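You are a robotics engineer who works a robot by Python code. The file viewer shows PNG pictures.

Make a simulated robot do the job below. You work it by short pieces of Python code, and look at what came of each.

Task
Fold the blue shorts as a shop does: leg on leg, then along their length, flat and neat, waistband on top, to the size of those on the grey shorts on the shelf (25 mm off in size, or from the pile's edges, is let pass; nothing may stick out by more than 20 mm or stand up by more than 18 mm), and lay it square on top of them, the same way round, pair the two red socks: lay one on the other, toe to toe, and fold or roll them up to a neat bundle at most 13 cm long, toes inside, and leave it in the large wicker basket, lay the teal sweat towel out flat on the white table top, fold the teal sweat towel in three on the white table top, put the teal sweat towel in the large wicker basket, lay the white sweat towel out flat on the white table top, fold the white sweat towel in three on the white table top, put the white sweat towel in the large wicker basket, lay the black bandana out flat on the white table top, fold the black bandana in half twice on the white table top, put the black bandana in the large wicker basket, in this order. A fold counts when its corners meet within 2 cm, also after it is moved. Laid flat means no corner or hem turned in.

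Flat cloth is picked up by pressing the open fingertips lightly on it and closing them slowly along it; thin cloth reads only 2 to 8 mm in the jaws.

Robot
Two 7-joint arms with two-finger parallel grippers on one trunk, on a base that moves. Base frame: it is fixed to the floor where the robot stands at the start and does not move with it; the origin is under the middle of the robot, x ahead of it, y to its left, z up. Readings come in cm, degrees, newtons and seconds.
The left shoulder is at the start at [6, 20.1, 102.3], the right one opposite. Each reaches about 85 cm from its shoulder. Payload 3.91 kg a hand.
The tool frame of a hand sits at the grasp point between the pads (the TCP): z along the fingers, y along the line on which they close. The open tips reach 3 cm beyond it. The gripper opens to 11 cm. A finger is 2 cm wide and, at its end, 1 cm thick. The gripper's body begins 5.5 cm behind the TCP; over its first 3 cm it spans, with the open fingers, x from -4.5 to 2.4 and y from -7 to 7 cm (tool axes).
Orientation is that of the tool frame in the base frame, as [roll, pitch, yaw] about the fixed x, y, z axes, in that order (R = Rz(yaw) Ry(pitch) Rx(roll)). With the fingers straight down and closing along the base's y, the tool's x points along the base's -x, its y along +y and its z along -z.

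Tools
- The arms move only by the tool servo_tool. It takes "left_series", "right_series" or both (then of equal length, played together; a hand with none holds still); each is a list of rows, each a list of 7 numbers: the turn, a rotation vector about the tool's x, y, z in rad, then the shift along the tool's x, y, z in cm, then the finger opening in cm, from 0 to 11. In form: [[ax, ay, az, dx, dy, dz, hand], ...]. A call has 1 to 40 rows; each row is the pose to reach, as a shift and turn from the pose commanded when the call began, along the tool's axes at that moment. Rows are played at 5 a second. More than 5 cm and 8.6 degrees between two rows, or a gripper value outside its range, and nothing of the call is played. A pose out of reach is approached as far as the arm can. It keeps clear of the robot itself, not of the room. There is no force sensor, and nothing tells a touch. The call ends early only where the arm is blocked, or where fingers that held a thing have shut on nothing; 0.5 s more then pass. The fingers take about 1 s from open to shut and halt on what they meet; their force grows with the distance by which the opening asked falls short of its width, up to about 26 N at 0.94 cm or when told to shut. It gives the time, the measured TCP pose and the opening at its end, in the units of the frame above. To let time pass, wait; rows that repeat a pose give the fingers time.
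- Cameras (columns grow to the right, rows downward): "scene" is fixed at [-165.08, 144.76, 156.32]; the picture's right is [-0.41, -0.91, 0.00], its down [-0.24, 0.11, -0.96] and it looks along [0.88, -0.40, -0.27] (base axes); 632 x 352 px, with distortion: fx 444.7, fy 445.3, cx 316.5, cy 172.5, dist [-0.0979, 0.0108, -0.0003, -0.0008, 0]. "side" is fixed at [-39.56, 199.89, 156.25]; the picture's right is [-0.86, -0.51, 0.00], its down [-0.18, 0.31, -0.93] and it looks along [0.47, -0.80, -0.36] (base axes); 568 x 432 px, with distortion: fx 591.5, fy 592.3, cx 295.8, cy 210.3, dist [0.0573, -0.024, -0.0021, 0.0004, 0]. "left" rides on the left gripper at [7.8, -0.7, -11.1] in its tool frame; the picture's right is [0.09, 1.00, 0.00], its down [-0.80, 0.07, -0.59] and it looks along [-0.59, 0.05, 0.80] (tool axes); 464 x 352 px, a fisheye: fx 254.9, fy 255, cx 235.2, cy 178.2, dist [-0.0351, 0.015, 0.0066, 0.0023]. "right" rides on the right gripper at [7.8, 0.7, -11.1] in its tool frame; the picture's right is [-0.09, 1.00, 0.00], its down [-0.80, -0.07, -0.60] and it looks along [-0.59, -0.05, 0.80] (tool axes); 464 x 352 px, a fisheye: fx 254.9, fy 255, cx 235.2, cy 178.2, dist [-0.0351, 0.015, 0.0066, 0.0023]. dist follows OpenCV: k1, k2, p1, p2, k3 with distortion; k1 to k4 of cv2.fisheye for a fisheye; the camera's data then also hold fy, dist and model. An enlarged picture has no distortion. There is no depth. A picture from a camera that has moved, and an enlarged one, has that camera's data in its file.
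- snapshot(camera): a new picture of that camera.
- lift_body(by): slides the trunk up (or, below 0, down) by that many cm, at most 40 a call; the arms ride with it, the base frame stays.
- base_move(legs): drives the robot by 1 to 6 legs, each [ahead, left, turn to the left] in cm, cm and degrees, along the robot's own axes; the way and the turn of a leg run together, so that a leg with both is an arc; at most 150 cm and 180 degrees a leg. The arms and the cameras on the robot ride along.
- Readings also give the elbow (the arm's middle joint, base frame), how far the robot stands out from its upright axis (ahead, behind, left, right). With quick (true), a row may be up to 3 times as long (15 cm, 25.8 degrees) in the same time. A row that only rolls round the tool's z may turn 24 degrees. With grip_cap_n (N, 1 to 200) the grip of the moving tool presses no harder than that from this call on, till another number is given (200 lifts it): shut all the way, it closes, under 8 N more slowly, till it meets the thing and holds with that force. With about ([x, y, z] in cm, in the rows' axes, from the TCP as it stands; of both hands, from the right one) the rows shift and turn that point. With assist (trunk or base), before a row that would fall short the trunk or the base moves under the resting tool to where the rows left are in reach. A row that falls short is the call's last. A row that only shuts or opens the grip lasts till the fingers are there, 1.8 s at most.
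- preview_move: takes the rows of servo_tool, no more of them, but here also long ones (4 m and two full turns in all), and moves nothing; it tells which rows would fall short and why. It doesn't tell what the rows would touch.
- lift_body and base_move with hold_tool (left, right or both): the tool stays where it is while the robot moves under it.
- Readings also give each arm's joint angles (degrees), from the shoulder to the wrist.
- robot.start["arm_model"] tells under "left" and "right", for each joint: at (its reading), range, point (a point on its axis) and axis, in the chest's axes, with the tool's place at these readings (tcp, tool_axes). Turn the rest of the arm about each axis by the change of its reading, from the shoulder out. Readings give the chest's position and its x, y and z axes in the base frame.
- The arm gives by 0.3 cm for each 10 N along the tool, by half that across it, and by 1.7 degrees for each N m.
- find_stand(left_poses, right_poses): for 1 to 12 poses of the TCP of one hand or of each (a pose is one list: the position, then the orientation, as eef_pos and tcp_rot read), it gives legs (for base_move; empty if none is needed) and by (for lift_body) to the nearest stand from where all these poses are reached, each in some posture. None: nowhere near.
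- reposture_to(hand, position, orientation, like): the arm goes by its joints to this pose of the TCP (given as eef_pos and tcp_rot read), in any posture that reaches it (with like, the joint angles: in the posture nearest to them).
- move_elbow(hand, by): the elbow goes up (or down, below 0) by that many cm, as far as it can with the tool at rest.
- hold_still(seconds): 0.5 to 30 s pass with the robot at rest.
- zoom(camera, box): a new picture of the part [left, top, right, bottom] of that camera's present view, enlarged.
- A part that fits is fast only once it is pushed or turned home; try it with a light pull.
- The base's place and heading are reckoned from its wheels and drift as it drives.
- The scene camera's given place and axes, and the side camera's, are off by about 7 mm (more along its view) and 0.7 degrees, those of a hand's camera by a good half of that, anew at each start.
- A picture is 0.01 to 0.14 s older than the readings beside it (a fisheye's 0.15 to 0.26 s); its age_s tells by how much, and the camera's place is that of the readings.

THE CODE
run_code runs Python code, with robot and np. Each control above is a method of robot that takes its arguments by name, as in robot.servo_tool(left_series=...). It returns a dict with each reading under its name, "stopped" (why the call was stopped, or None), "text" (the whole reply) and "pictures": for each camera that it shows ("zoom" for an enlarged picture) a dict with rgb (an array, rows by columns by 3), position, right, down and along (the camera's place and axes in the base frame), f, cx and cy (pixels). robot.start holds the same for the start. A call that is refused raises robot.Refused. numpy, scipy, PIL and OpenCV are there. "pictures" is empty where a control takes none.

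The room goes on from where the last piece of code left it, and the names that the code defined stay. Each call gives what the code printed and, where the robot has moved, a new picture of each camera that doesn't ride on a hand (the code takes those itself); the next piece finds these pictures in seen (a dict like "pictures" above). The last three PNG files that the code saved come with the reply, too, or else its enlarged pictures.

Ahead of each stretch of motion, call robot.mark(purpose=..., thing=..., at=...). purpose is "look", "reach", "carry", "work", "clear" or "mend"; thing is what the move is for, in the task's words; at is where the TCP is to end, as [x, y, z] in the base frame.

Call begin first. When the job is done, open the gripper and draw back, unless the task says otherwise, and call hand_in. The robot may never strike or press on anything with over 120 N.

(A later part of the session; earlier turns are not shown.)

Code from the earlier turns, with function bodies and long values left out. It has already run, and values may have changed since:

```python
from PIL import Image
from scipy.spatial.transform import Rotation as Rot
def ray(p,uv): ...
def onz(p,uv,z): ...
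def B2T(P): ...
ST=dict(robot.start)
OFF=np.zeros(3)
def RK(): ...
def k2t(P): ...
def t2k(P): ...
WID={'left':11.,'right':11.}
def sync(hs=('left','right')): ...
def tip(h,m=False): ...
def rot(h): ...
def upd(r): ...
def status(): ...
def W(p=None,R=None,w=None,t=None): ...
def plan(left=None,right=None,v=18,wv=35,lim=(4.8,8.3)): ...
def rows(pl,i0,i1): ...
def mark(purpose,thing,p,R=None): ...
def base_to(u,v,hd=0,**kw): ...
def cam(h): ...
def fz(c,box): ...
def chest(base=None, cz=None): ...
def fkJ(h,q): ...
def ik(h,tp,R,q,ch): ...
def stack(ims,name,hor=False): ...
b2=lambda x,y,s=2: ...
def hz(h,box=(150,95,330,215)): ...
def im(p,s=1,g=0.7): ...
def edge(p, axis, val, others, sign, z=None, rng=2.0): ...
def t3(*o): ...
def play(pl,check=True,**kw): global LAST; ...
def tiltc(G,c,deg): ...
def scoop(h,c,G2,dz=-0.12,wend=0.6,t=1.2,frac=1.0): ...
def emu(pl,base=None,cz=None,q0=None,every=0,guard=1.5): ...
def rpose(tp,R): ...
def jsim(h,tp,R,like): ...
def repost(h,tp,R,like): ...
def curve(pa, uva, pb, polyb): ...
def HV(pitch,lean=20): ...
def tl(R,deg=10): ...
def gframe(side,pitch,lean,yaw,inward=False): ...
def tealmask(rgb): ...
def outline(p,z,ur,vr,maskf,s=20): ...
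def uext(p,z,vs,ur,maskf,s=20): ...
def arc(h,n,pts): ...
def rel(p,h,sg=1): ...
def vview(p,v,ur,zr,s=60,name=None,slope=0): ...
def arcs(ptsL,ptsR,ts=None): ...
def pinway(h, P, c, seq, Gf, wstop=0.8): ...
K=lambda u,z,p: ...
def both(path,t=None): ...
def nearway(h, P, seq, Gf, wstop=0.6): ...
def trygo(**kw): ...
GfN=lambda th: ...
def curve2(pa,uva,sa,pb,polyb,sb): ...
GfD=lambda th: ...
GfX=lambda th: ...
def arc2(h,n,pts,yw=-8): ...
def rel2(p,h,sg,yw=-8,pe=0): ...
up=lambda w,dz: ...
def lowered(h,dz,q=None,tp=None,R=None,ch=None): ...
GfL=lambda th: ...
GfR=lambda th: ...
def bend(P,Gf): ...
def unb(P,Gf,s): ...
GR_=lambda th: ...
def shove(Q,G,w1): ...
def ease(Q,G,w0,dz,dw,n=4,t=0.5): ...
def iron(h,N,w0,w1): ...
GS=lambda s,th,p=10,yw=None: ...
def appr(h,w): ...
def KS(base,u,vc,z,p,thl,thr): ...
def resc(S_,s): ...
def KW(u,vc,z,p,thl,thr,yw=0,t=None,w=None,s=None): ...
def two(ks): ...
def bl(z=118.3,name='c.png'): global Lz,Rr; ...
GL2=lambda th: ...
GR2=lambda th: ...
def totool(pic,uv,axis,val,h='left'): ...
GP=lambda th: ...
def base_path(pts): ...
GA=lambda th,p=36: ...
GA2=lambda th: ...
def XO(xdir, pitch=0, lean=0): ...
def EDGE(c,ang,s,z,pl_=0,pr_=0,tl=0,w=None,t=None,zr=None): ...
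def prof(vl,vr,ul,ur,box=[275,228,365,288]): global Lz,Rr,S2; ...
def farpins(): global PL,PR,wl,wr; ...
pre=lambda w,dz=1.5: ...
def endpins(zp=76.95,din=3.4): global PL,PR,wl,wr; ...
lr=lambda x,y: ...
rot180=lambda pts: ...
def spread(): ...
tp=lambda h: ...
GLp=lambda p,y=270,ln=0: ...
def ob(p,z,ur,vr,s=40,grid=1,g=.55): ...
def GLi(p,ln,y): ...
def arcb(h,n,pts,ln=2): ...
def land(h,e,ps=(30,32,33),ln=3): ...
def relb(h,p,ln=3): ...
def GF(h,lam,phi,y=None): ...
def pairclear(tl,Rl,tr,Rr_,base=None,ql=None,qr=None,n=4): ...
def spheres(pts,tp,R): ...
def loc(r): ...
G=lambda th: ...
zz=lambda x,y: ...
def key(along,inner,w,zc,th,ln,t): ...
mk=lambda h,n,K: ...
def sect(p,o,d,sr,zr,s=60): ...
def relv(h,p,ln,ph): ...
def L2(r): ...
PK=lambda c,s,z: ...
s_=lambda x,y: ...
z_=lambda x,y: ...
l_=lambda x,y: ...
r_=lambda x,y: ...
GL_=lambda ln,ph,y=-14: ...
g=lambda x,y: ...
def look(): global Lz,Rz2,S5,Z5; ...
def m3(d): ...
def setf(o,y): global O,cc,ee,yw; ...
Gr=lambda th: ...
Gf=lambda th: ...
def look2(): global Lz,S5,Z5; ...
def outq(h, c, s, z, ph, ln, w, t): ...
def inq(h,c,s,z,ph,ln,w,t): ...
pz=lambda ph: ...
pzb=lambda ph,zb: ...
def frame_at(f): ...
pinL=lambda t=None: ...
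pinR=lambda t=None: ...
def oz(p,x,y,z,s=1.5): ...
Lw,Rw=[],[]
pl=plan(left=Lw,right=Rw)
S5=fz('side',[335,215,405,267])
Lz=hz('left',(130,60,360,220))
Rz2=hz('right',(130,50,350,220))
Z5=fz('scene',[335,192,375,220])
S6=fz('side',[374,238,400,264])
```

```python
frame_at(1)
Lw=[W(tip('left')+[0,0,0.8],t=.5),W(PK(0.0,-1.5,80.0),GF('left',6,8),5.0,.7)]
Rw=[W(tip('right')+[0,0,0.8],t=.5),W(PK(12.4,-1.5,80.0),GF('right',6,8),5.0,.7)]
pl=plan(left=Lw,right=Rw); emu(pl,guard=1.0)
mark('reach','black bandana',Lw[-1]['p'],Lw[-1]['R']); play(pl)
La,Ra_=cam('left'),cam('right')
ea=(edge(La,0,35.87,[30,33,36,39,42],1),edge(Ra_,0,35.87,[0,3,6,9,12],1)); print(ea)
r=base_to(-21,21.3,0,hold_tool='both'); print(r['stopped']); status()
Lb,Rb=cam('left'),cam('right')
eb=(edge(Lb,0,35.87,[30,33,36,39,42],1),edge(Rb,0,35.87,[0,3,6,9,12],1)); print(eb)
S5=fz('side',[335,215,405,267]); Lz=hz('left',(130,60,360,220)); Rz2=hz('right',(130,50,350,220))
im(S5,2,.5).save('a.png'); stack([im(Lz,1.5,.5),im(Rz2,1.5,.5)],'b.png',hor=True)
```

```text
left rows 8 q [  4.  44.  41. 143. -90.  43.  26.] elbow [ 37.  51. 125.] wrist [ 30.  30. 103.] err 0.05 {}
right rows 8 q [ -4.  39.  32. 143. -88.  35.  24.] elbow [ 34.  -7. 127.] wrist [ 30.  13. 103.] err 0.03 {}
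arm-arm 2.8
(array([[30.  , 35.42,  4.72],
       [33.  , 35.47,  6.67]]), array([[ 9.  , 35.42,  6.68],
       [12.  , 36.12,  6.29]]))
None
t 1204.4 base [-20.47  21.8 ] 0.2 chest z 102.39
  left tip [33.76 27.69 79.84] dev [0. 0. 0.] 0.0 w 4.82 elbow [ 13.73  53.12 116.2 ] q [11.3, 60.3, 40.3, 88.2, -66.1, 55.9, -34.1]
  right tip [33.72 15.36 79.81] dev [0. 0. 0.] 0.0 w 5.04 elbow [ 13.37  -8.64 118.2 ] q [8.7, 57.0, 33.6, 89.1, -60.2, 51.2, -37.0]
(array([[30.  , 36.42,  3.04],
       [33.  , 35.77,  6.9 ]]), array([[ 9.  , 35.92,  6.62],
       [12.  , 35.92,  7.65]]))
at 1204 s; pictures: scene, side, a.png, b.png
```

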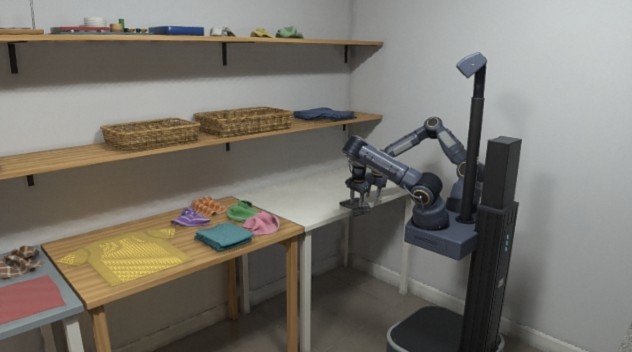

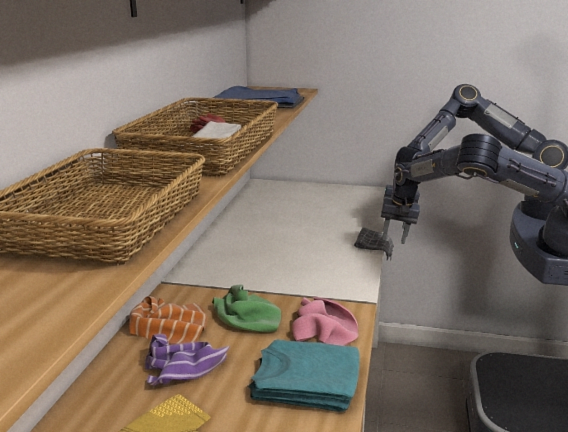

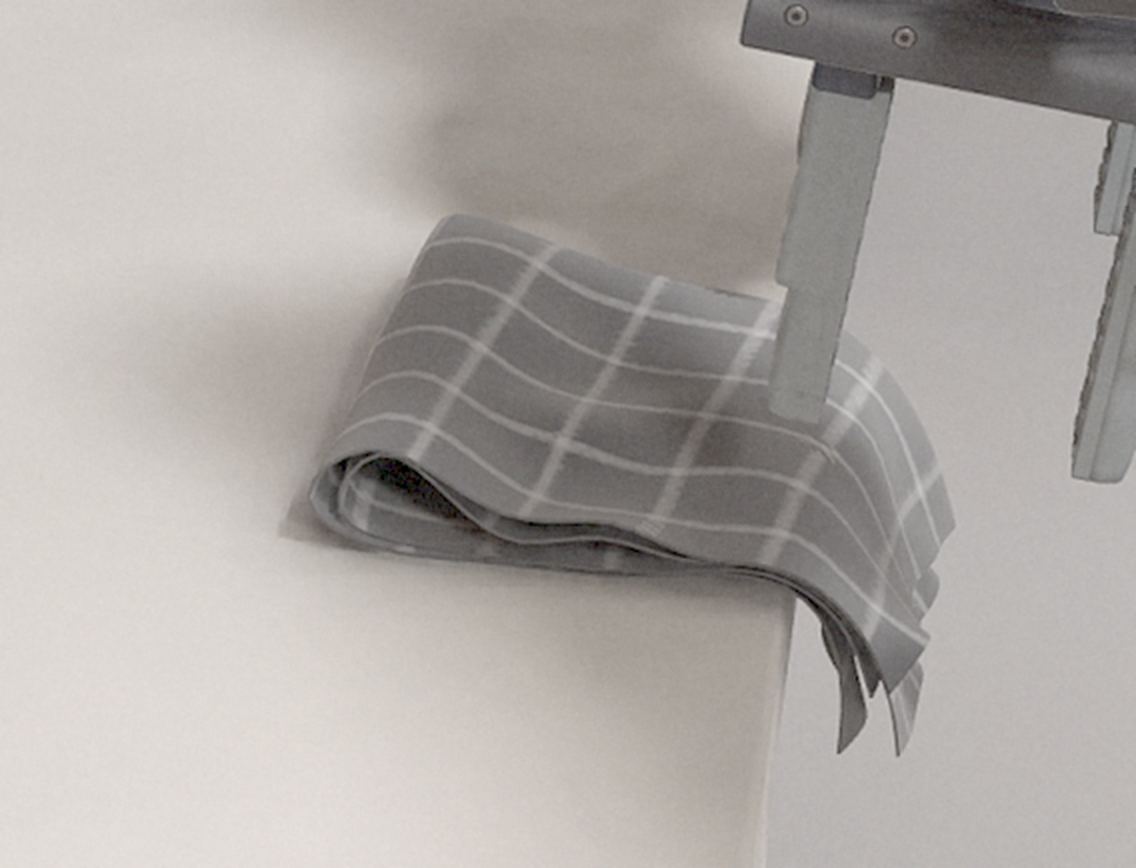

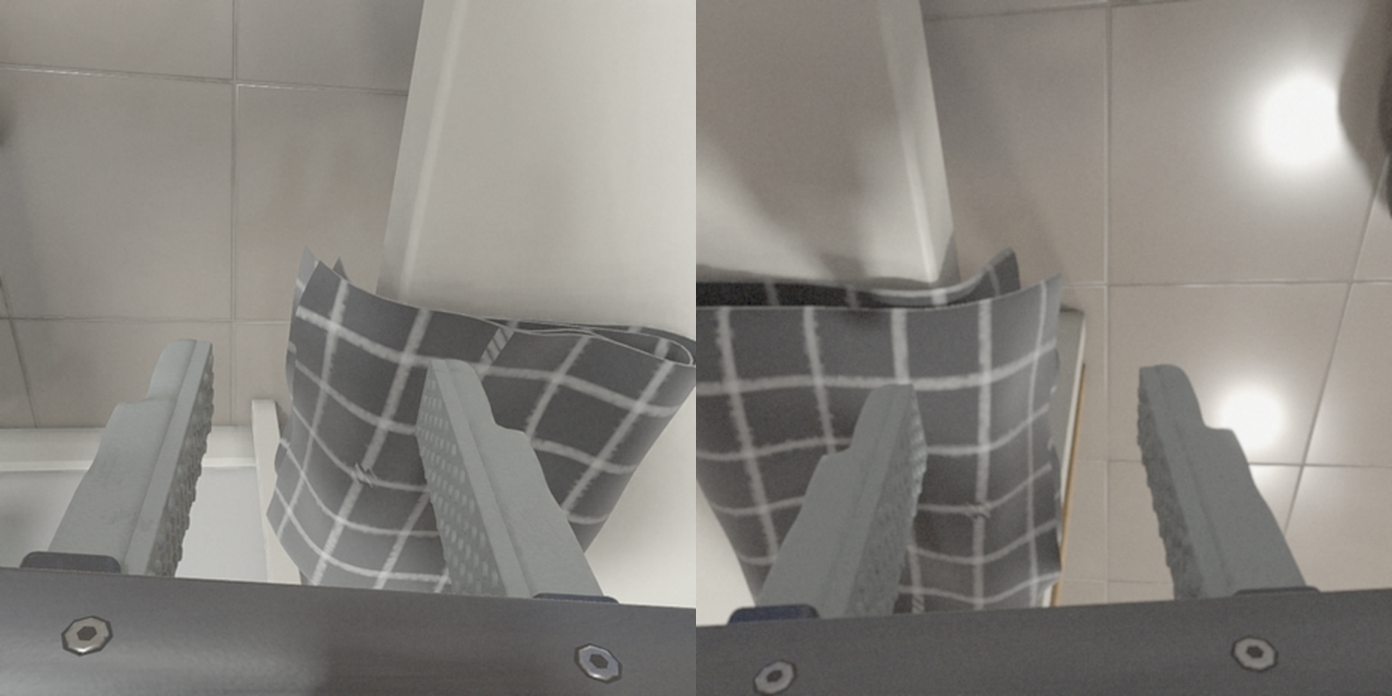

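```python
Z5=fz('scene',[336,194,372,218]); im(Z5,2,.6).save('a.png')
S6=fz('side',[376,238,402,264]); im(S6,2,.5).save('b.png')
Lz=hz('left',(185,85,265,150)); Rz2=hz('right',(205,85,285,150)); stack([im(Lz,1.5,.5),im(Rz2,1.5,.5)],'c.png',hor=True)
```

```text
at 1204 s; pictures: a.png, b.png, c.png
```

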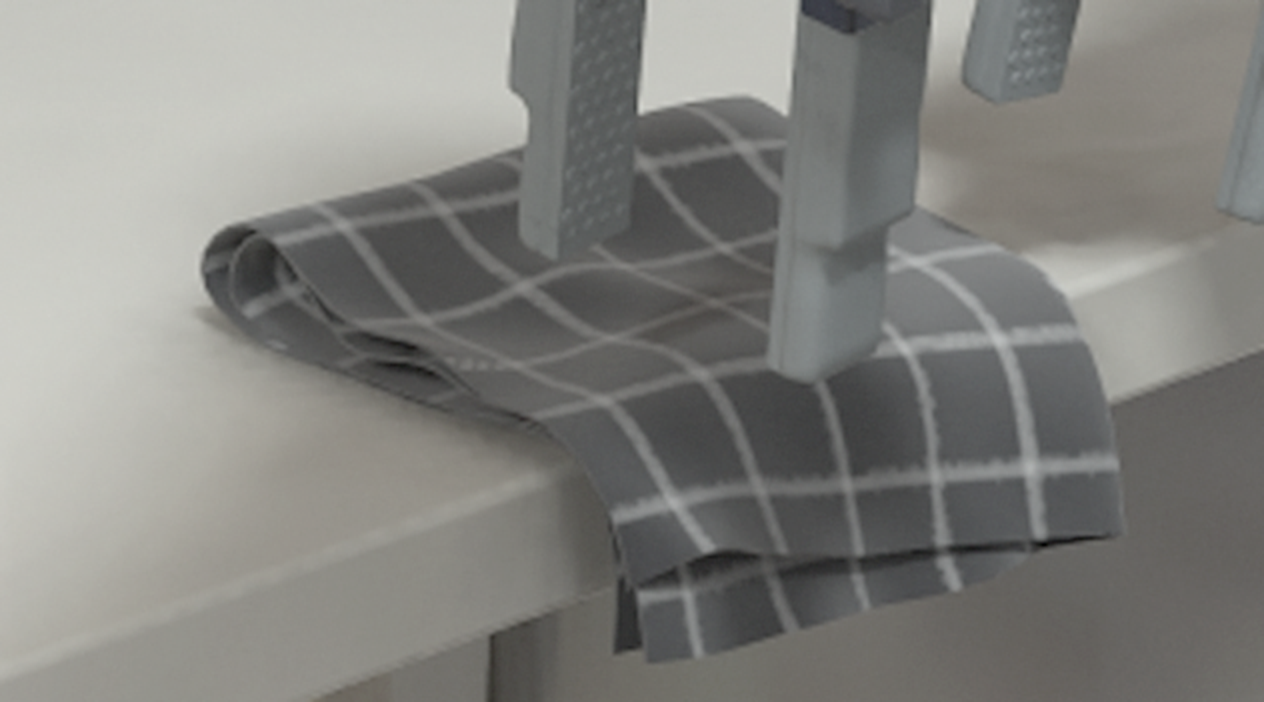

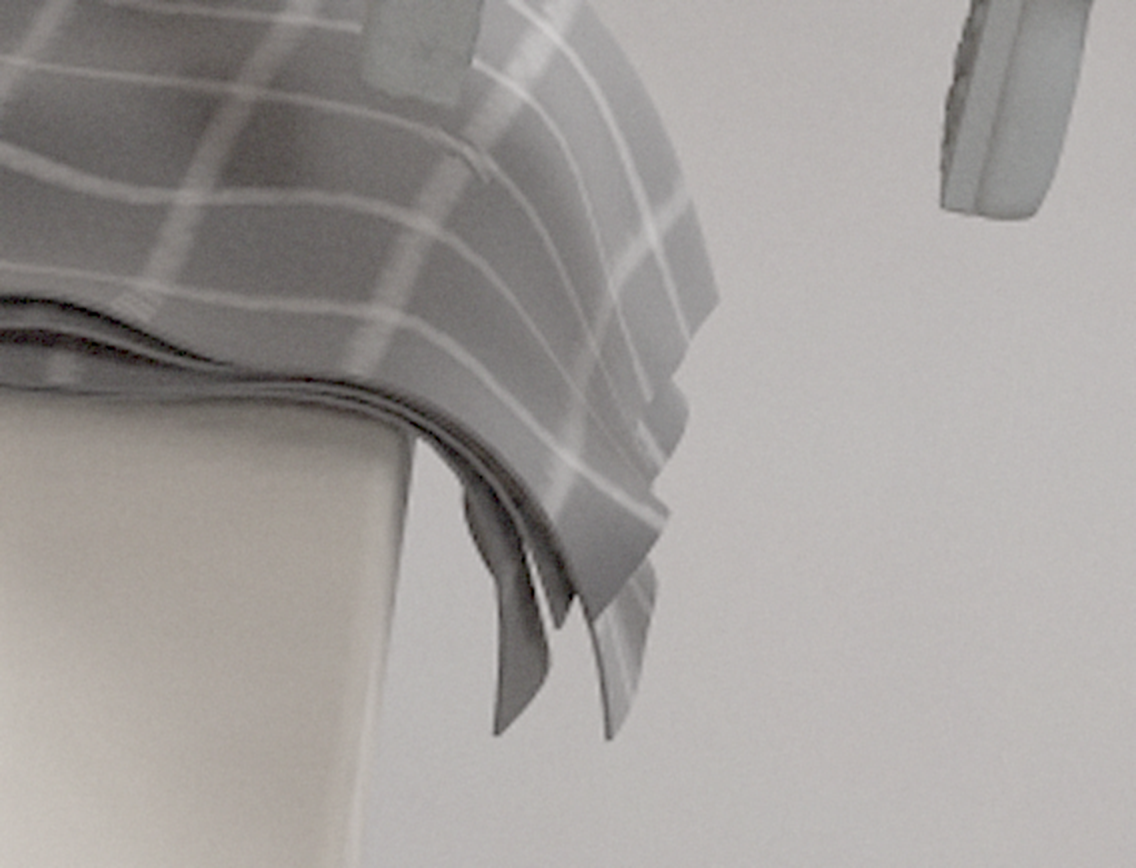

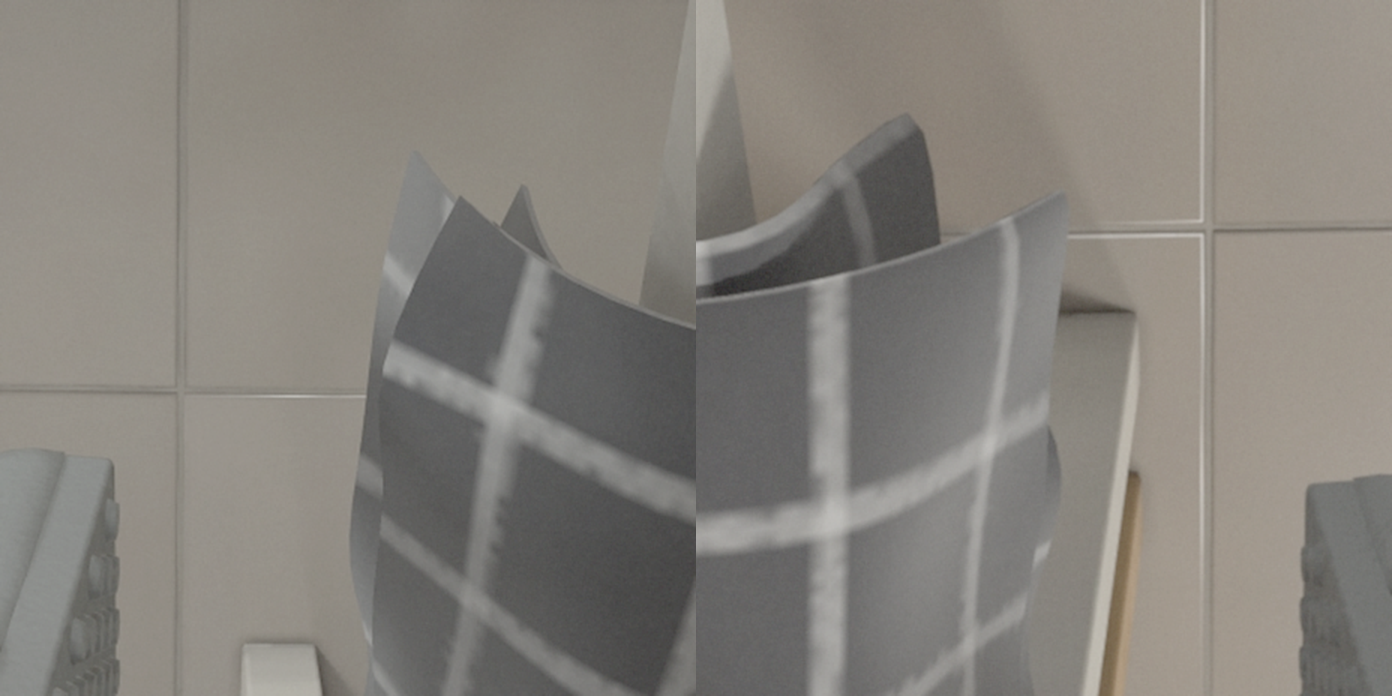

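```python
for k,a,b,c in [('A',(496,737),(614,654),(523,184)),('C',(609,741),(648,664),(412,149)),('D',(596,622),(636,588),(461,196))]:
    X=t3((S6,b2(*a)),(Z5,b2(*b)))[0]; Xh=B2T(onz(Lz,np.array([b2(*c,1.5)]),X[2])[0]); print(k,X,'hand',Xh,Xh-X,'all',t3((S6,b2(*a)),(Z5,b2(*b)),(Lz,b2(*c,1.5))))
X=t3((S6,b2(720,298)),(Z5,b2(1125,534)))[0]; Xh=B2T(onz(Rz2,np.array([b2(1066-696,193,1.5)]),X[2])[0]); print('tip',X,Xh,Xh-X)
for z in (74,73.5,73,72.6): print('base far',z,B2T(onz(Rz2,np.array([b2(910-696,113,1.5)]),z)[0]))
def atu(p,uv,u):
    d=ray(p,np.array([uv]))[0]; P0=B2T(p['position']); d=B2T(p['position']+d)-P0; return P0+d*(u-P0[0])/d[0]
print('top edge',atu(Z5,b2(300,560),35.87),'lower edge',atu(Z5,b2(480,632),35.87),atu(Z5,b2(1200,370),35.87))
Lf=hz('left',(130,60,360,220)); Rf=hz('right',(130,50,350,220))
print('hand: lower edge',B2T(onz(Lf,np.array([b2(390,200,1.5)]),73.5)[0]),B2T(onz(Rf,np.array([b2(950-696,200,1.5)]),73.5)[0]),'top',B2T(onz(Lf,np.array([b2(415,200,1.5)]),75.7)[0]),B2T(onz(Rf,np.array([b2(930-696,200,1.5)]),75.7)[0]))
```

```text
A [34.93 27.31 72.5 ] hand [35.41 27.6  72.5 ] [0.48 0.29 0.  ] all (array([35.08, 27.47, 72.54]), [0.16, 0.22, 0.35])
C [33.76 27.74 72.76] hand [34.21 28.04 72.76] [0.45 0.31 0.  ] all (array([33.91, 27.9 , 72.79]), [0.16, 0.21, 0.34])
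D [33.97 27.89 74.18] hand [34.49 28.23 74.18] [0.52 0.34 0.  ] all (array([34.13, 28.08, 74.22]), [0.17, 0.24, 0.39])
tip [33.06 15.09 72.16] [33.62 15.5  72.16] [0.57 0.41 0.  ]
base far 74 [34.83 13.84 74.  ]
base far 73.5 [34.93 14.05 73.5 ]
base far 73 [35.03 14.26 73.  ]
base far 72.6 [35.1  14.43 72.6 ]
top edge [35.87 34.76 75.95] lower edge [35.87 29.91 73.32] [35.87  9.44 73.21]
hand: lower edge [36.5  29.82 73.5 ] [36.57 12.63 73.5 ] top [36.56 30.64 75.7 ] [36.48 11.85 75.7 ]
at 1204 s; pictures: 1979_zoom.png, 1980_zoom.png
```

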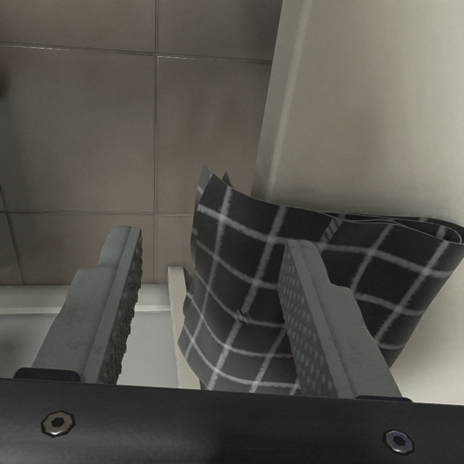

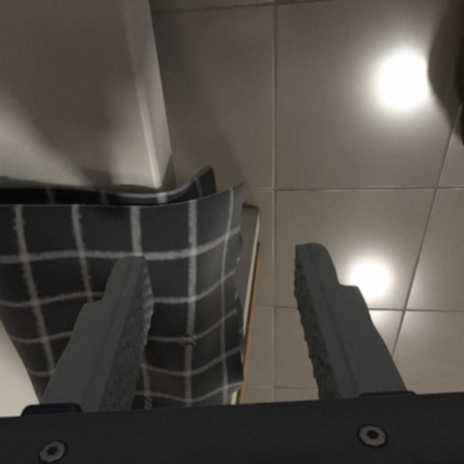

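```python
OFF[0]-=0.52; OFF[1]-=0.32; frame_at(1); WID['left']=WID['right']=5.0
VV={'left':27.1,'right':15.3}; SD={'left':1,'right':-1}
def low(h,u,z,p,w,t=None,ln=7,v=None):
    # pose by the pad edge of the lower (near) finger
    n=np.array([np.cos(np.radians(p)),0,np.sin(np.radians(p))])
    return W(np.array([u,VV[h] if v is None else v,z])+max(w,.3)/2*n,gframe(SD[h],p,ln,0),w,t)
def appr(h,dz): return [low(h,29.4,76.9,35,6,.9),low(h,29.6,73.3+dz,60,7,.8),low(h,31.2,71.5+dz,80,7.2,.8),low(h,34.5,71.5+dz,80,7.2,.6),low(h,37.2,71.55+dz,80,7.2,.7)]
Lw,Rw=appr('left',0),appr('right',-0.55)
pl=plan(left=Lw,right=Rw); emu(pl,guard=None,every=6)
print(robot.preview_move(**rows(pl,0,len(pl['left'][0])))['text'])
```

```text
0 [33.1  27.34 79.8 ] [ 11.  59.  40.  90. -68.  53. -32.] [ 13.  53. 117.] 0.0
   6 [31.59 27.1  77.81] [  10.   60.   29.  118. -143.   52.   35.] [ 14.  52. 116.] 0.0
   12 [31.72 27.1  75.08] [ -27.   84.  -16.  115. -163.   89.   93.] [ 15.  29. 111.] 0.0
   18 [37.14 27.1  75.07] [ -28.   85.  -22.  106. -164.   81.   95.] [ 15.  28. 110.] 0.0
left rows 21 q [ -28.   86.  -22.  105. -164.   80.   96.] elbow [ 15.  28. 110.] wrist [15. 30. 79.] err 1.62 {'table': 5.6}
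   0 [33.06 15.07 79.79] [  8.  56.  33.  91. -62.  49. -35.] [ 13.  -9. 119.] 0.0
   6 [31.59 15.3  77.64] [   5.   58.   22.  118. -145.   48.   42.] [ 13.  -7. 118.] 0.0
   12 [31.72 15.3  74.53] [ -26.   85.  -17.  115. -163.   89.   93.] [ 15.  14. 110.] 0.0
   18 [37.14 15.3  74.52] [ -27.   86.  -22.  106. -164.   82.   95.] [ 15.  15. 110.] 0.0
right rows 21 q [ -27.   86.  -23.  104. -164.   81.   96.] elbow [ 15.  15. 110.] wrist [15. 12. 79.] err 1.56 {'table': 5.6}
arm-arm -0.3
right hand would fall short: row 10, 11, 12, 13, 14, 15, 16, 17, 18, 19, 20, 21 (row 10: joint 5 at its end (1 is at the shoulder); short by 0.7 cm and 5.0 degrees; another posture of the arm reaches the last pose; with assist the robot looks for a place from which the rows are in reach)
at 1204 s; pictures: scene, side
```

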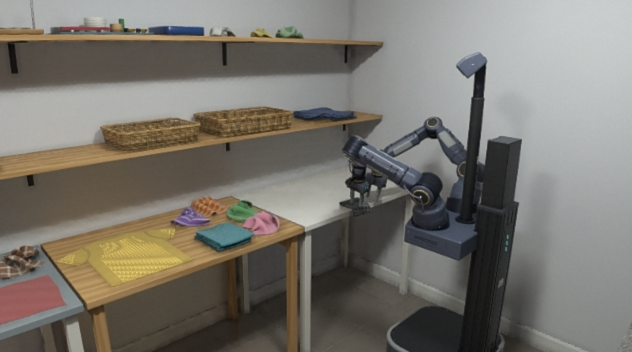

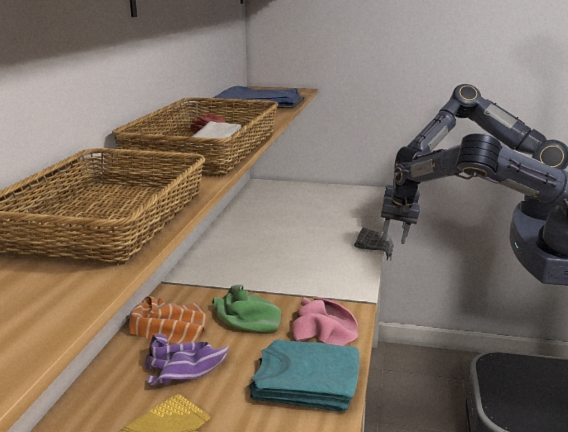

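```python
def trk(h,ln,p,cz,bu=None):
    q=np.array(ST[h+'_joint angles']); b0=k2t(ST['chest position'])
    for a in np.linspace(0,1,5): q,e,pts=ik(h,tip(h),rot(h),q,chest((b0[0]+((bu or b0[0])-b0[0])*a,b0[1],0.2),102.4+(cz-102.4)*a))
    ch=chest((bu or b0[0],b0[1],0.2),cz); mn=0
    for a in np.linspace(0,1,14):
        q,e,pts=ik(h,np.array([33-2*a,VV[h],79.8-5*a]),gframe(SD[h],8+(p-8)*a,6+(ln-6)*min(1,2*a),0),q,ch); mn=min(mn,q[4])
    q,e,pts=ik(h,np.array([37.8,VV[h],75]),gframe(SD[h],p,ln,0),q,ch)
    return q.round(0),round(mn),round(e,1),pts[3].round(0),pts[5].round(0)
for cz in (102.4,90):
  for ln in (18,28,38):
    for p in (65,80): print(cz,ln,p,*trk('left',ln,p,cz))
```

```text
102.4 18 65 [  59.  118.   74.  109. -164.   50.  -36.] -164 4.8 [-0. 60. 79.] [18. 35. 85.]
102.4 18 80 [  72.  118.   77.  109. -164.   35.  -53.] -164 9.0 [-6. 63. 78.] [18. 43. 84.]
102.4 28 65 [  63.  118.   75.  106. -163.   36.  -48.] -164 0.0 [-2. 61. 78.] [19. 38. 84.]
102.4 28 80 [  72.  118.   76.  104. -164.   22.  -64.] -164 7.3 [-6. 63. 78.] [19. 44. 82.]
102.4 38 65 [  59.  102.   65.  101. -158.   17.  -35.] -164 0.0 [ 2. 66. 86.] [21. 42. 83.]
102.4 38 80 [  67.  117.   70.   99. -160.    8.  -59.] -164 0.0 [-4. 62. 79.] [20. 42. 78.]
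90 18 65 [  38.   73.   59.  117. -164.   53.   10.] -164 0.2 [10. 64. 93.] [18. 34. 84.]
90 18 80 [  55.  113.   78.  120. -164.   55.  -30.] -164 9.9 [ 3. 61. 69.] [15. 34. 80.]
90 28 65 [  49.   83.   70.  115. -159.   40.  -11.] -164 0.0 [ 7. 67. 85.] [19. 38. 84.]
90 28 80 [  61.  118.   86.  116. -164.   39.  -54.] -164 0.4 [-1. 60. 66.] [18. 39. 79.]
90 38 65 [  8.  49.   5. 111. -49. -41. -77.] -77 0.0 [ 10.  52. 110.] [21. 42. 83.]
90 38 80 [  61.  102.   77.  111. -159.   22.  -43.] -164 0.0 [ 1. 66. 73.] [20. 42. 78.]
at 1204 s; pictures: none, as the robot has not moved
```

```python
def ike(h,tp,R,q,ch,el,k=0.3):
    # ik with a pull of the elbow's v toward el, joint ends ignored
    c,Rc=ch; p=Rc.T@(np.array(tp)-3*R[:,2]-c); Rl=Rc.T@R; q=np.array(q,float)
    for _ in range(150):
        x,Rr,pts,J=fkJ(h,q); e=np.r_[p-x,20*Rot.from_matrix(Rl@Rr.T).as_rotvec()]
        ev=(Rc@pts[3]+c)[1]; g=np.zeros(7)
        for j in range(3):
            q2=q.copy(); q2[j]+=.1; g[j]=((Rc@fkJ(h,q2)[2][3]+c)[1]-ev)/np.radians(.1)
        J2=np.r_[J,[k*g]]; e2=np.r_[e,k*(el-ev)]
        if np.linalg.norm(e2)<0.05: break
        dq=np.degrees(J2.T@np.linalg.solve(J2@J2.T+1*np.eye(7),e2)); dq*=min(1,8/np.abs(dq).max()); q=q+dq
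    return q,np.linalg.norm(e),pts@Rc.T+c
ch=chest()
for ln in (7,20,35):
  for p in (60,80):
    for el in (36,44,54):
        q,e,pts=ike('left',[37.8,27.1,75],gframe(1,p,ln,0),[-10,75,0,110,-150,70,80],ch,el); print(ln,p,el,q.round(0),round(e,1),pts[3].round(0))
```

```text
7 60 36 [ -19.   69.  -11.  108. -167.   54.   81.] 0.0 [ 15.  36. 117.]
7 60 44 [  -3.   69.    7.  108. -167.   58.   63.] 0.0 [ 16.  44. 115.]
7 60 54 [  18.   76.   32.  108. -169.   63.   36.] 0.0 [ 16.  54. 107.]
7 80 36 [ -13.   82.   -8.  105. -173.   83.   80.] 0.0 [ 17.  36. 110.]
7 80 44 [   1.   82.    7.  105. -182.   84.   64.] 0.0 [ 18.  44. 107.]
7 80 54 [  22.   88.   28.  105. -196.   80.   40.] 0.0 [16. 54. 99.]
20 60 36 [ -19.   69.  -21.  108. -193.   55.  103.] 0.0 [ 15.  36. 117.]
20 60 44 [  -4.   67.   -4.  108. -192.   51.   84.] 0.0 [ 16.  44. 116.]
20 60 54 [  16.   69.   20.  108. -188.   48.   58.] 0.0 [ 15.  54. 111.]
20 80 36 [ -14.   81.  -18.  105. -190.   82.   91.] 0.0 [ 17.  36. 110.]
20 80 44 [   0.   78.   -4.  105. -198.   78.   76.] 0.0 [ 18.  44. 109.]
20 80 54 [  20.   81.   17.  105. -207.   70.   56.] 0.0 [ 16.  54. 104.]
35 60 36 [ -17.   73.  -31.  103. -218.   64.  123.] 0.0 [ 16.  36. 115.]
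35 60 44 [  -4.   68.  -14.  103. -222.   54.  110.] 0.0 [ 16.  44. 115.]
35 60 54 [  16.   67.    9.  103. -223.   41.   90.] 0.0 [ 15.  54. 112.]
35 80 36 [ -13.   82.  -29.  100. -209.   85.  104.] 0.0 [ 17.  36. 109.]
35 80 44 [  -0.   77.  -14.  100. -218.   76.   92.] 0.0 [ 18.  44. 109.]
35 80 54 [  18.   76.    7.  100. -228.   63.   77.] 0.0 [ 16.  54. 106.]
at 1204 s; pictures: none, as the robot has not moved
```

```python
def appr(h,dz,ln,l1):
    v=VV[h]-SD[h]*0.45
    return [low(h,30.2,78.3,18,5.5,.8,l1,v+SD[h]),low(h,29.4,76.6,38,6,.9,l1,v+SD[h]),low(h,29.6,73.3+dz,60,7,.8,ln,v+SD[h]),low(h,31.2,71.5+dz,80,7.2,.8,ln,v+SD[h]),low(h,37.2,71.55+dz,80,7.2,1.0,ln,v)]
def back(h,ln):
    v=VV[h]-SD[h]*0.45
    return [low(h,35,76.2,80,0,.6,ln,v),low(h,38,82,60,0,.6,ln,v),low(h,40,88,35,0,.8,ln,v),low(h,41,92,15,0,.8,ln,v)]
for ln,l1 in ((15,15),(22,22),(28,28),(22,32),(35,35)):
    pl=plan(left=appr('left',0,ln,l1),right=appr('right',-.55,ln,l1)); n=len(pl['left'][0])
    t1=robot.preview_move(**rows(pl,0,n))['text']
    print(ln,l1,n,t1[:330]); 
    try: emu(pl,guard=None)
    except Exception as e: print(e)
```

```text
15 15 24 left hand would fall short: row 13, 14, 15, 16, 17, 18, 19, 20, 21, 22, 23, 24 (row 13: joint 5 at its end (1 is at the shoulder); short by 0.5 cm and 3.0 degrees; another posture of the arm reaches the last pose; with assist the robot looks for a place from which the rows are in reach)
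right hand would fall short: row 13, 14, 1
left rows 24 q [ -43.   97.  -44.  105. -164.   78.  123.] elbow [  9.  19. 106.] wrist [15. 33. 79.] err 10.89 {'table': 5.5}
right rows 24 q [ -45.  101.  -46.  105. -161.   77.  127.] elbow [  8.  25. 105.] wrist [15. 10. 78.] err 10.74 {'table': 5.4}
arm-arm -11.4
22 22 24 left hand would fall short: row 14, 15, 16, 17, 18, 19, 20, 21, 22, 23, 24 (row 14: joint 2, 5 at its end (1 is at the shoulder); short by 0.6 cm and 4.0 degrees; another posture of the arm reaches the last pose; with assist the robot looks for a place from which the rows are in reach)
right hand would fall short: row 14, 15, 16
left rows 24 q [  71.  118.   78.  107. -164.   31.  -59.] elbow [-6. 63. 78.] wrist [18. 44. 84.] err 10.99 {'table': 5.2}
right rows 24 q [  73.  118.   78.  107. -164.   30.  -61.] elbow [ -6. -20.  78.] wrist [18. -2. 83.] err 11.4 {'table': 5.1, 'rwall': 7.6}
arm-arm 5.1
28 28 24 left hand would fall short: row 15, 16, 17, 18, 19, 20, 21, 22, 23, 24 (row 15: joint 2, 5 at its end (1 is at the shoulder); short by 0.4 cm and 3.0 degrees; another posture of the arm reaches the last pose; with assist the robot looks for a place from which the rows are in reach)
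left rows 24 q [  71.  118.   77.  104. -164.   23.  -63.] elbow [-6. 63. 78.] wrist [19. 44. 82.] err 7.98 {'table': 4.8}
right rows 24 q [-12.  82. -22. 103. -21. -83. -83.] elbow [ 18.   6. 109.] wrist [17.  5. 78.] err 0.04 {'table': 4.7}
arm-arm 5.3
22 32 24 left hand would fall short: row 14, 15, 16, 17, 18, 19, 20, 21, 22, 23, 24 (row 14: joint 2, 5 at its end (1 is at the shoulder); short by 0.5 cm and 3.0 degrees; another posture of the arm reaches the last pose; with assist the robot looks for a place from which the rows are in reach)
left rows 24 q [  71.  118.   78.  107. -164.   31.  -59.] elbow [-6. 63. 78.] wrist [18. 44. 84.] err 10.99 {'table': 5.2}
right rows 24 q [-12.  81. -18. 104. -13. -82. -89.] elbow [ 18.   6. 109.] wrist [16.  7. 78.] err 0.04 {'table': 5.1}
arm-arm 5.4
35 35 24 left hand would fall short: row 18, 19, 20, 21, 22, 23, 24 (row 18: joint 2, 5 at its end (1 is at the shoulder); short by 0.5 cm and 6.0 degrees; another posture of the arm reaches the last pose; with assist the robot looks for a place from which the rows are in reach)
left rows 24 q [  68.  118.   72.  100. -164.   13.  -59.] elbow [-4. 62. 78.] wrist [19. 42. 79.] err 2.94 {'table': 3.3}
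right rows 24 q [  7.  77.  -6. 100. -42. -72. -95.] elbow [ 18.  -5. 108.] wrist [19.  2. 78.] err 0.04 {'table': 3.3}
arm-arm 5.4
at 1204 s; pictures: scene, side
```

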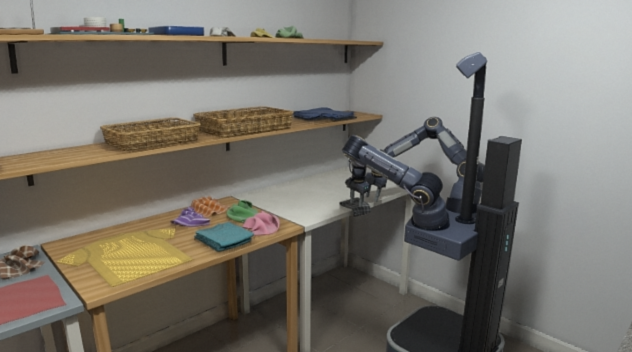

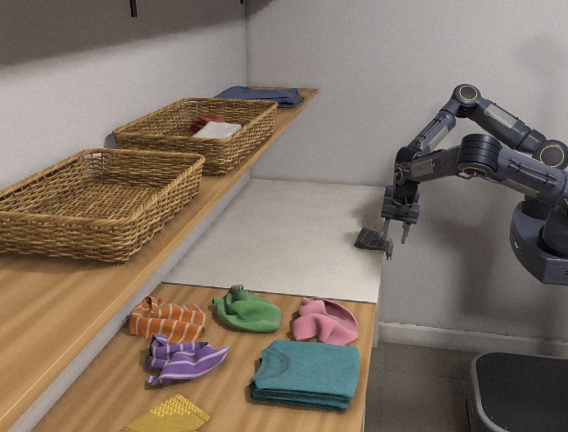

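```python
b0=k2t(ST['chest position'])
for cz in (90,82,75):
  for ln in (3,7):
    for h in ('left','right'):
      q=np.array(ST[h+'_joint angles'])
      for a in np.linspace(0,1,8): q,e,pts=ik(h,tip(h),rot(h),q,chest((b0[0],b0[1],0.2),102.4+(cz-102.4)*a))
      q1=q.round(0); e1=pts[3].round(0); ch=chest((b0[0],b0[1],0.2),cz); mn=0
      for a in np.linspace(0,1,14):
        q,e,pts=ik(h,np.array([33-2*a,VV[h],79.8-5*a]),gframe(SD[h],8+72*a,ln,0),q,ch); mn=min(mn,q[4])
      q2=q.round(0)
      q,e,pts=ik(h,np.array([37.8,VV[h],75]),gframe(SD[h],80,ln,0),q,ch)
      print(cz,ln,h,q1,e1,'->',q2,q.round(0),round(e,1),pts[3].round(0))
```

```text
90 3 left [ 10.  50.  48.  84. -56.  69. -40.] [ 10.  53. 109.] -> [  -9.   63.   11.  128. -164.   92.   63.] [ -13.   61.    4.  116. -164.   78.   66.] 0.2 [ 14.  41. 108.]
90 3 right [  7.  47.  41.  84. -50.  66. -43.] [  9. -10. 111.] -> [  -9.   63.   11.  128. -164.   92.   63.] [ -13.   61.    3.  116. -164.   78.   67.] 0.2 [ 14.   2. 108.]
90 7 left [ 10.  50.  48.  84. -56.  69. -40.] [ 10.  53. 109.] -> [ -24.   62.   -7.  129. -164.   86.   80.] [ -32.   63.  -21.  117. -164.   72.   89.] 0.9 [ 10.  32. 110.]
90 7 right [  7.  47.  41.  84. -50.  66. -43.] [  9. -10. 111.] -> [ -24.   61.   -7.  129. -164.   86.   80.] [ -32.   63.  -21.  117. -164.   72.   89.] 0.9 [ 10.  11. 110.]
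82 3 left [  7.  45.  51.  76. -51.  80. -44.] [  9.  52. 103.] -> [  -0.   51.   29.  132. -158.   86.   49.] [   2.   51.   27.  120. -160.   74.   46.] 0.0 [ 11.  50. 102.]
82 3 right [  5.  42.  44.  77. -46.  77. -47.] [  8.  -9. 105.] -> [  -5.   48.   23.  132. -157.   84.   54.] [  -3.   49.   21.  120. -160.   73.   51.] 0.0 [ 10.  -5. 103.]
82 7 left [  7.  45.  51.  76. -51.  80. -44.] [  9.  52. 103.] -> [   6.   50.   32.  133. -164.   83.   47.] [   4.   50.   26.  121. -164.   70.   48.] 0.8 [ 10.  51. 102.]
82 7 right [  5.  42.  44.  77. -46.  77. -47.] [  8.  -9. 105.] -> [   1.   48.   26.  133. -163.   81.   52.] [   1.   48.   21.  121. -164.   69.   52.] 0.6 [ 10.  -7. 103.]
75 3 left [  3.  43.  53.  66. -49.  90. -47.] [ 8. 51. 98.] -> [   1.   37.   36.  131. -147.   76.   43.] [   3.   41.   34.  119. -151.   67.   39.] 0.0 [ 7. 51. 99.]
75 3 right [  1.  40.  46.  67. -43.  87. -49.] [ 7. -8. 99.] -> [  -5.   35.   30.  132. -146.   74.   47.] [  -2.   39.   27.  120. -150.   65.   43.] 0.0 [  6.  -7. 100.]
75 7 left [  3.  43.  53.  66. -49.  90. -47.] [ 8. 51. 98.] -> [   6.   37.   40.  133. -152.   72.   42.] [   8.   41.   37.  120. -156.   63.   39.] 0.0 [ 6. 53. 98.]
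75 7 right [  1.  40.  46.  67. -43.  87. -49.] [ 7. -8. 99.] -> [   1.   34.   33.  133. -152.   70.   47.] [   3.   38.   30.  121. -156.   61.   43.] 0.0 [  6.  -9. 100.]
at 1204 s; pictures: none, as the robot has not moved
```

```python
mark('reach','black bandana',low('left',37.2,71.55,80,7.2,ln=3)['p'],gframe(1,80,3,0))
r=robot.lift_body(by=-25,hold_tool='both'); upd(r); sync(); print(r['stopped']); status()
def appr(h,dz,ln=3):
    return [low(h,29.4,76.9,35,6,.9,ln),low(h,29.6,73.3+dz,60,7,.8,ln),low(h,31.2,71.5+dz,80,7.2,.8,ln),low(h,34.0,71.5+dz,80,7.2,.6,ln),low(h,37.2,71.55+dz,80,7.2,.8,ln)]
Lw,Rw=appr('left',0),appr('right',-0.55)
pl=plan(left=Lw,right=Rw); emu(pl,guard=None)
print(robot.preview_move(**rows(pl,0,len(pl['left'][0])))['text'])
Z5=fz('scene',[336,194,372,218]); im(Z5,2,.6).save('a.png')
```

```text
None
t 1208.7 base [-20.98  21.48] 0.2 chest z 77.34
  left tip [33.23 27.37 79.96] dev [0. 0. 0.] 0.0 w 4.82 elbow [ 7.7  51.52 99.8 ] q [4.0, 43.5, 52.7, 69.6, -49.2, 86.4, -45.7]
  right tip [33.16 15.05 79.96] dev [0. 0. 0.] 0.0 w 5.04 elbow [  6.58  -8.42 101.3 ] q [2.5, 40.2, 46.1, 70.7, -44.0, 83.5, -48.3]
left rows 22 q [   3.   44.   32.  119. -154.   69.   41.] elbow [  8.  51. 100.] wrist [15. 28. 79.] err 0.03 {'table': 5.6}
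right rows 22 q [  -2.   43.   25.  120. -154.   68.   46.] elbow [  8.  -7. 101.] wrist [15. 14. 79.] err 0.02 {'table': 5.6}
arm-arm 2.9
every row is in reach
at 1209 s; pictures: scene, side, a.png
```

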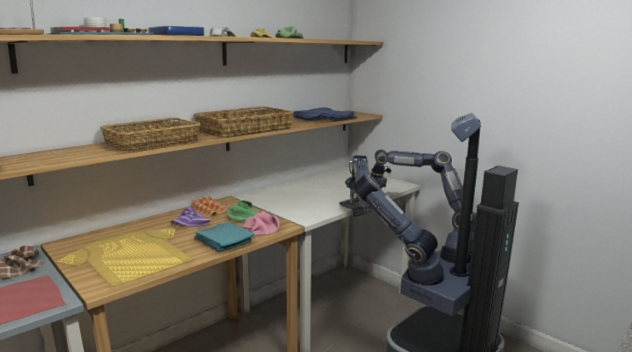

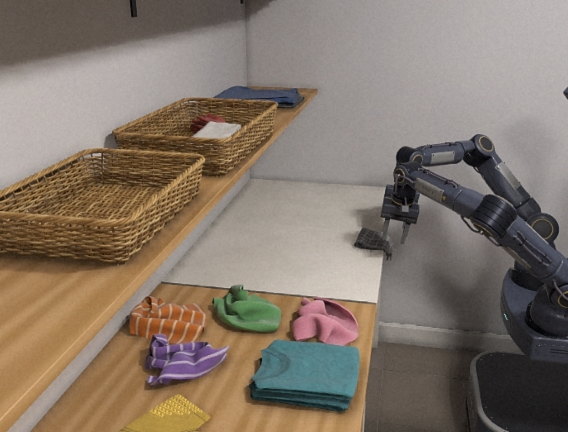

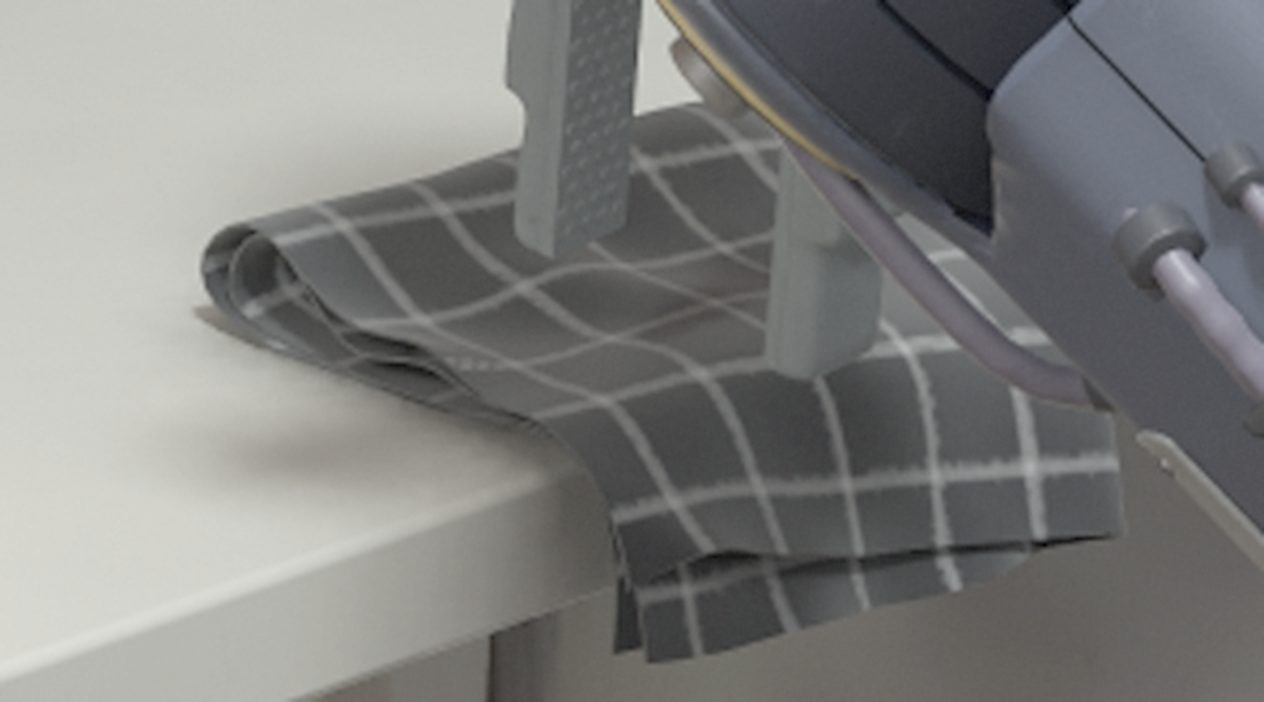

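```python
Lw,Rw=appr('left',-0.2),appr('right',-0.75)
Lw[-1]=low('left',37.2,71.35,80,7.4,.8,3); Rw[-1]=low('right',37.0,70.8,80,7.8,.8,3)
pl=plan(left=Lw,right=Rw); emu(pl,guard=1.5)
mark('reach','black bandana',Lw[-1]['p'],Lw[-1]['R'])
try: play(pl)
except RuntimeError as e: print(e)
status()
def look3():
    global S6,Lz,Rz2
    S6=fz('side',[366,226,416,268]); im(S6,2,.5).save('a.png')
    Lz=hz('left',(130,60,360,220)); Rz2=hz('right',(110,60,340,220)); stack([im(Lz,1.5,.5),im(Rz2,1.5,.5)],'b.png',hor=True)
look3()
```

```text
left rows 22 q [   3.   44.   32.  119. -154.   69.   41.] elbow [  8.  51. 100.] wrist [15. 28. 79.] err 0.03 {'table': 5.6}
right rows 22 q [  -2.   42.   26.  120. -154.   68.   46.] elbow [  8.  -7. 101.] wrist [15. 14. 79.] err 0.02 {'table': 5.7}
arm-arm 2.9
t 1214.2 base [-20.98  21.48] 0.2 chest z 77.42
  left tip [37.82 27.14 74.86] dev [-0.02  0.04 -0.13] 0.19 w 7.33 elbow [ 8.1  50.92 99.8 ] q [2.5, 44.4, 31.8, 119.6, -154.4, 69.1, 41.3]
  right tip [37.66 15.28 74.62] dev [-0.02 -0.02 -0.02] 0.09 w 7.84 elbow [  7.58  -6.78 101.  ] q [-1.2, 42.4, 25.9, 120.6, -154.5, 68.2, 45.8]
at 1214 s; pictures: scene, side, a.png, b.png
```

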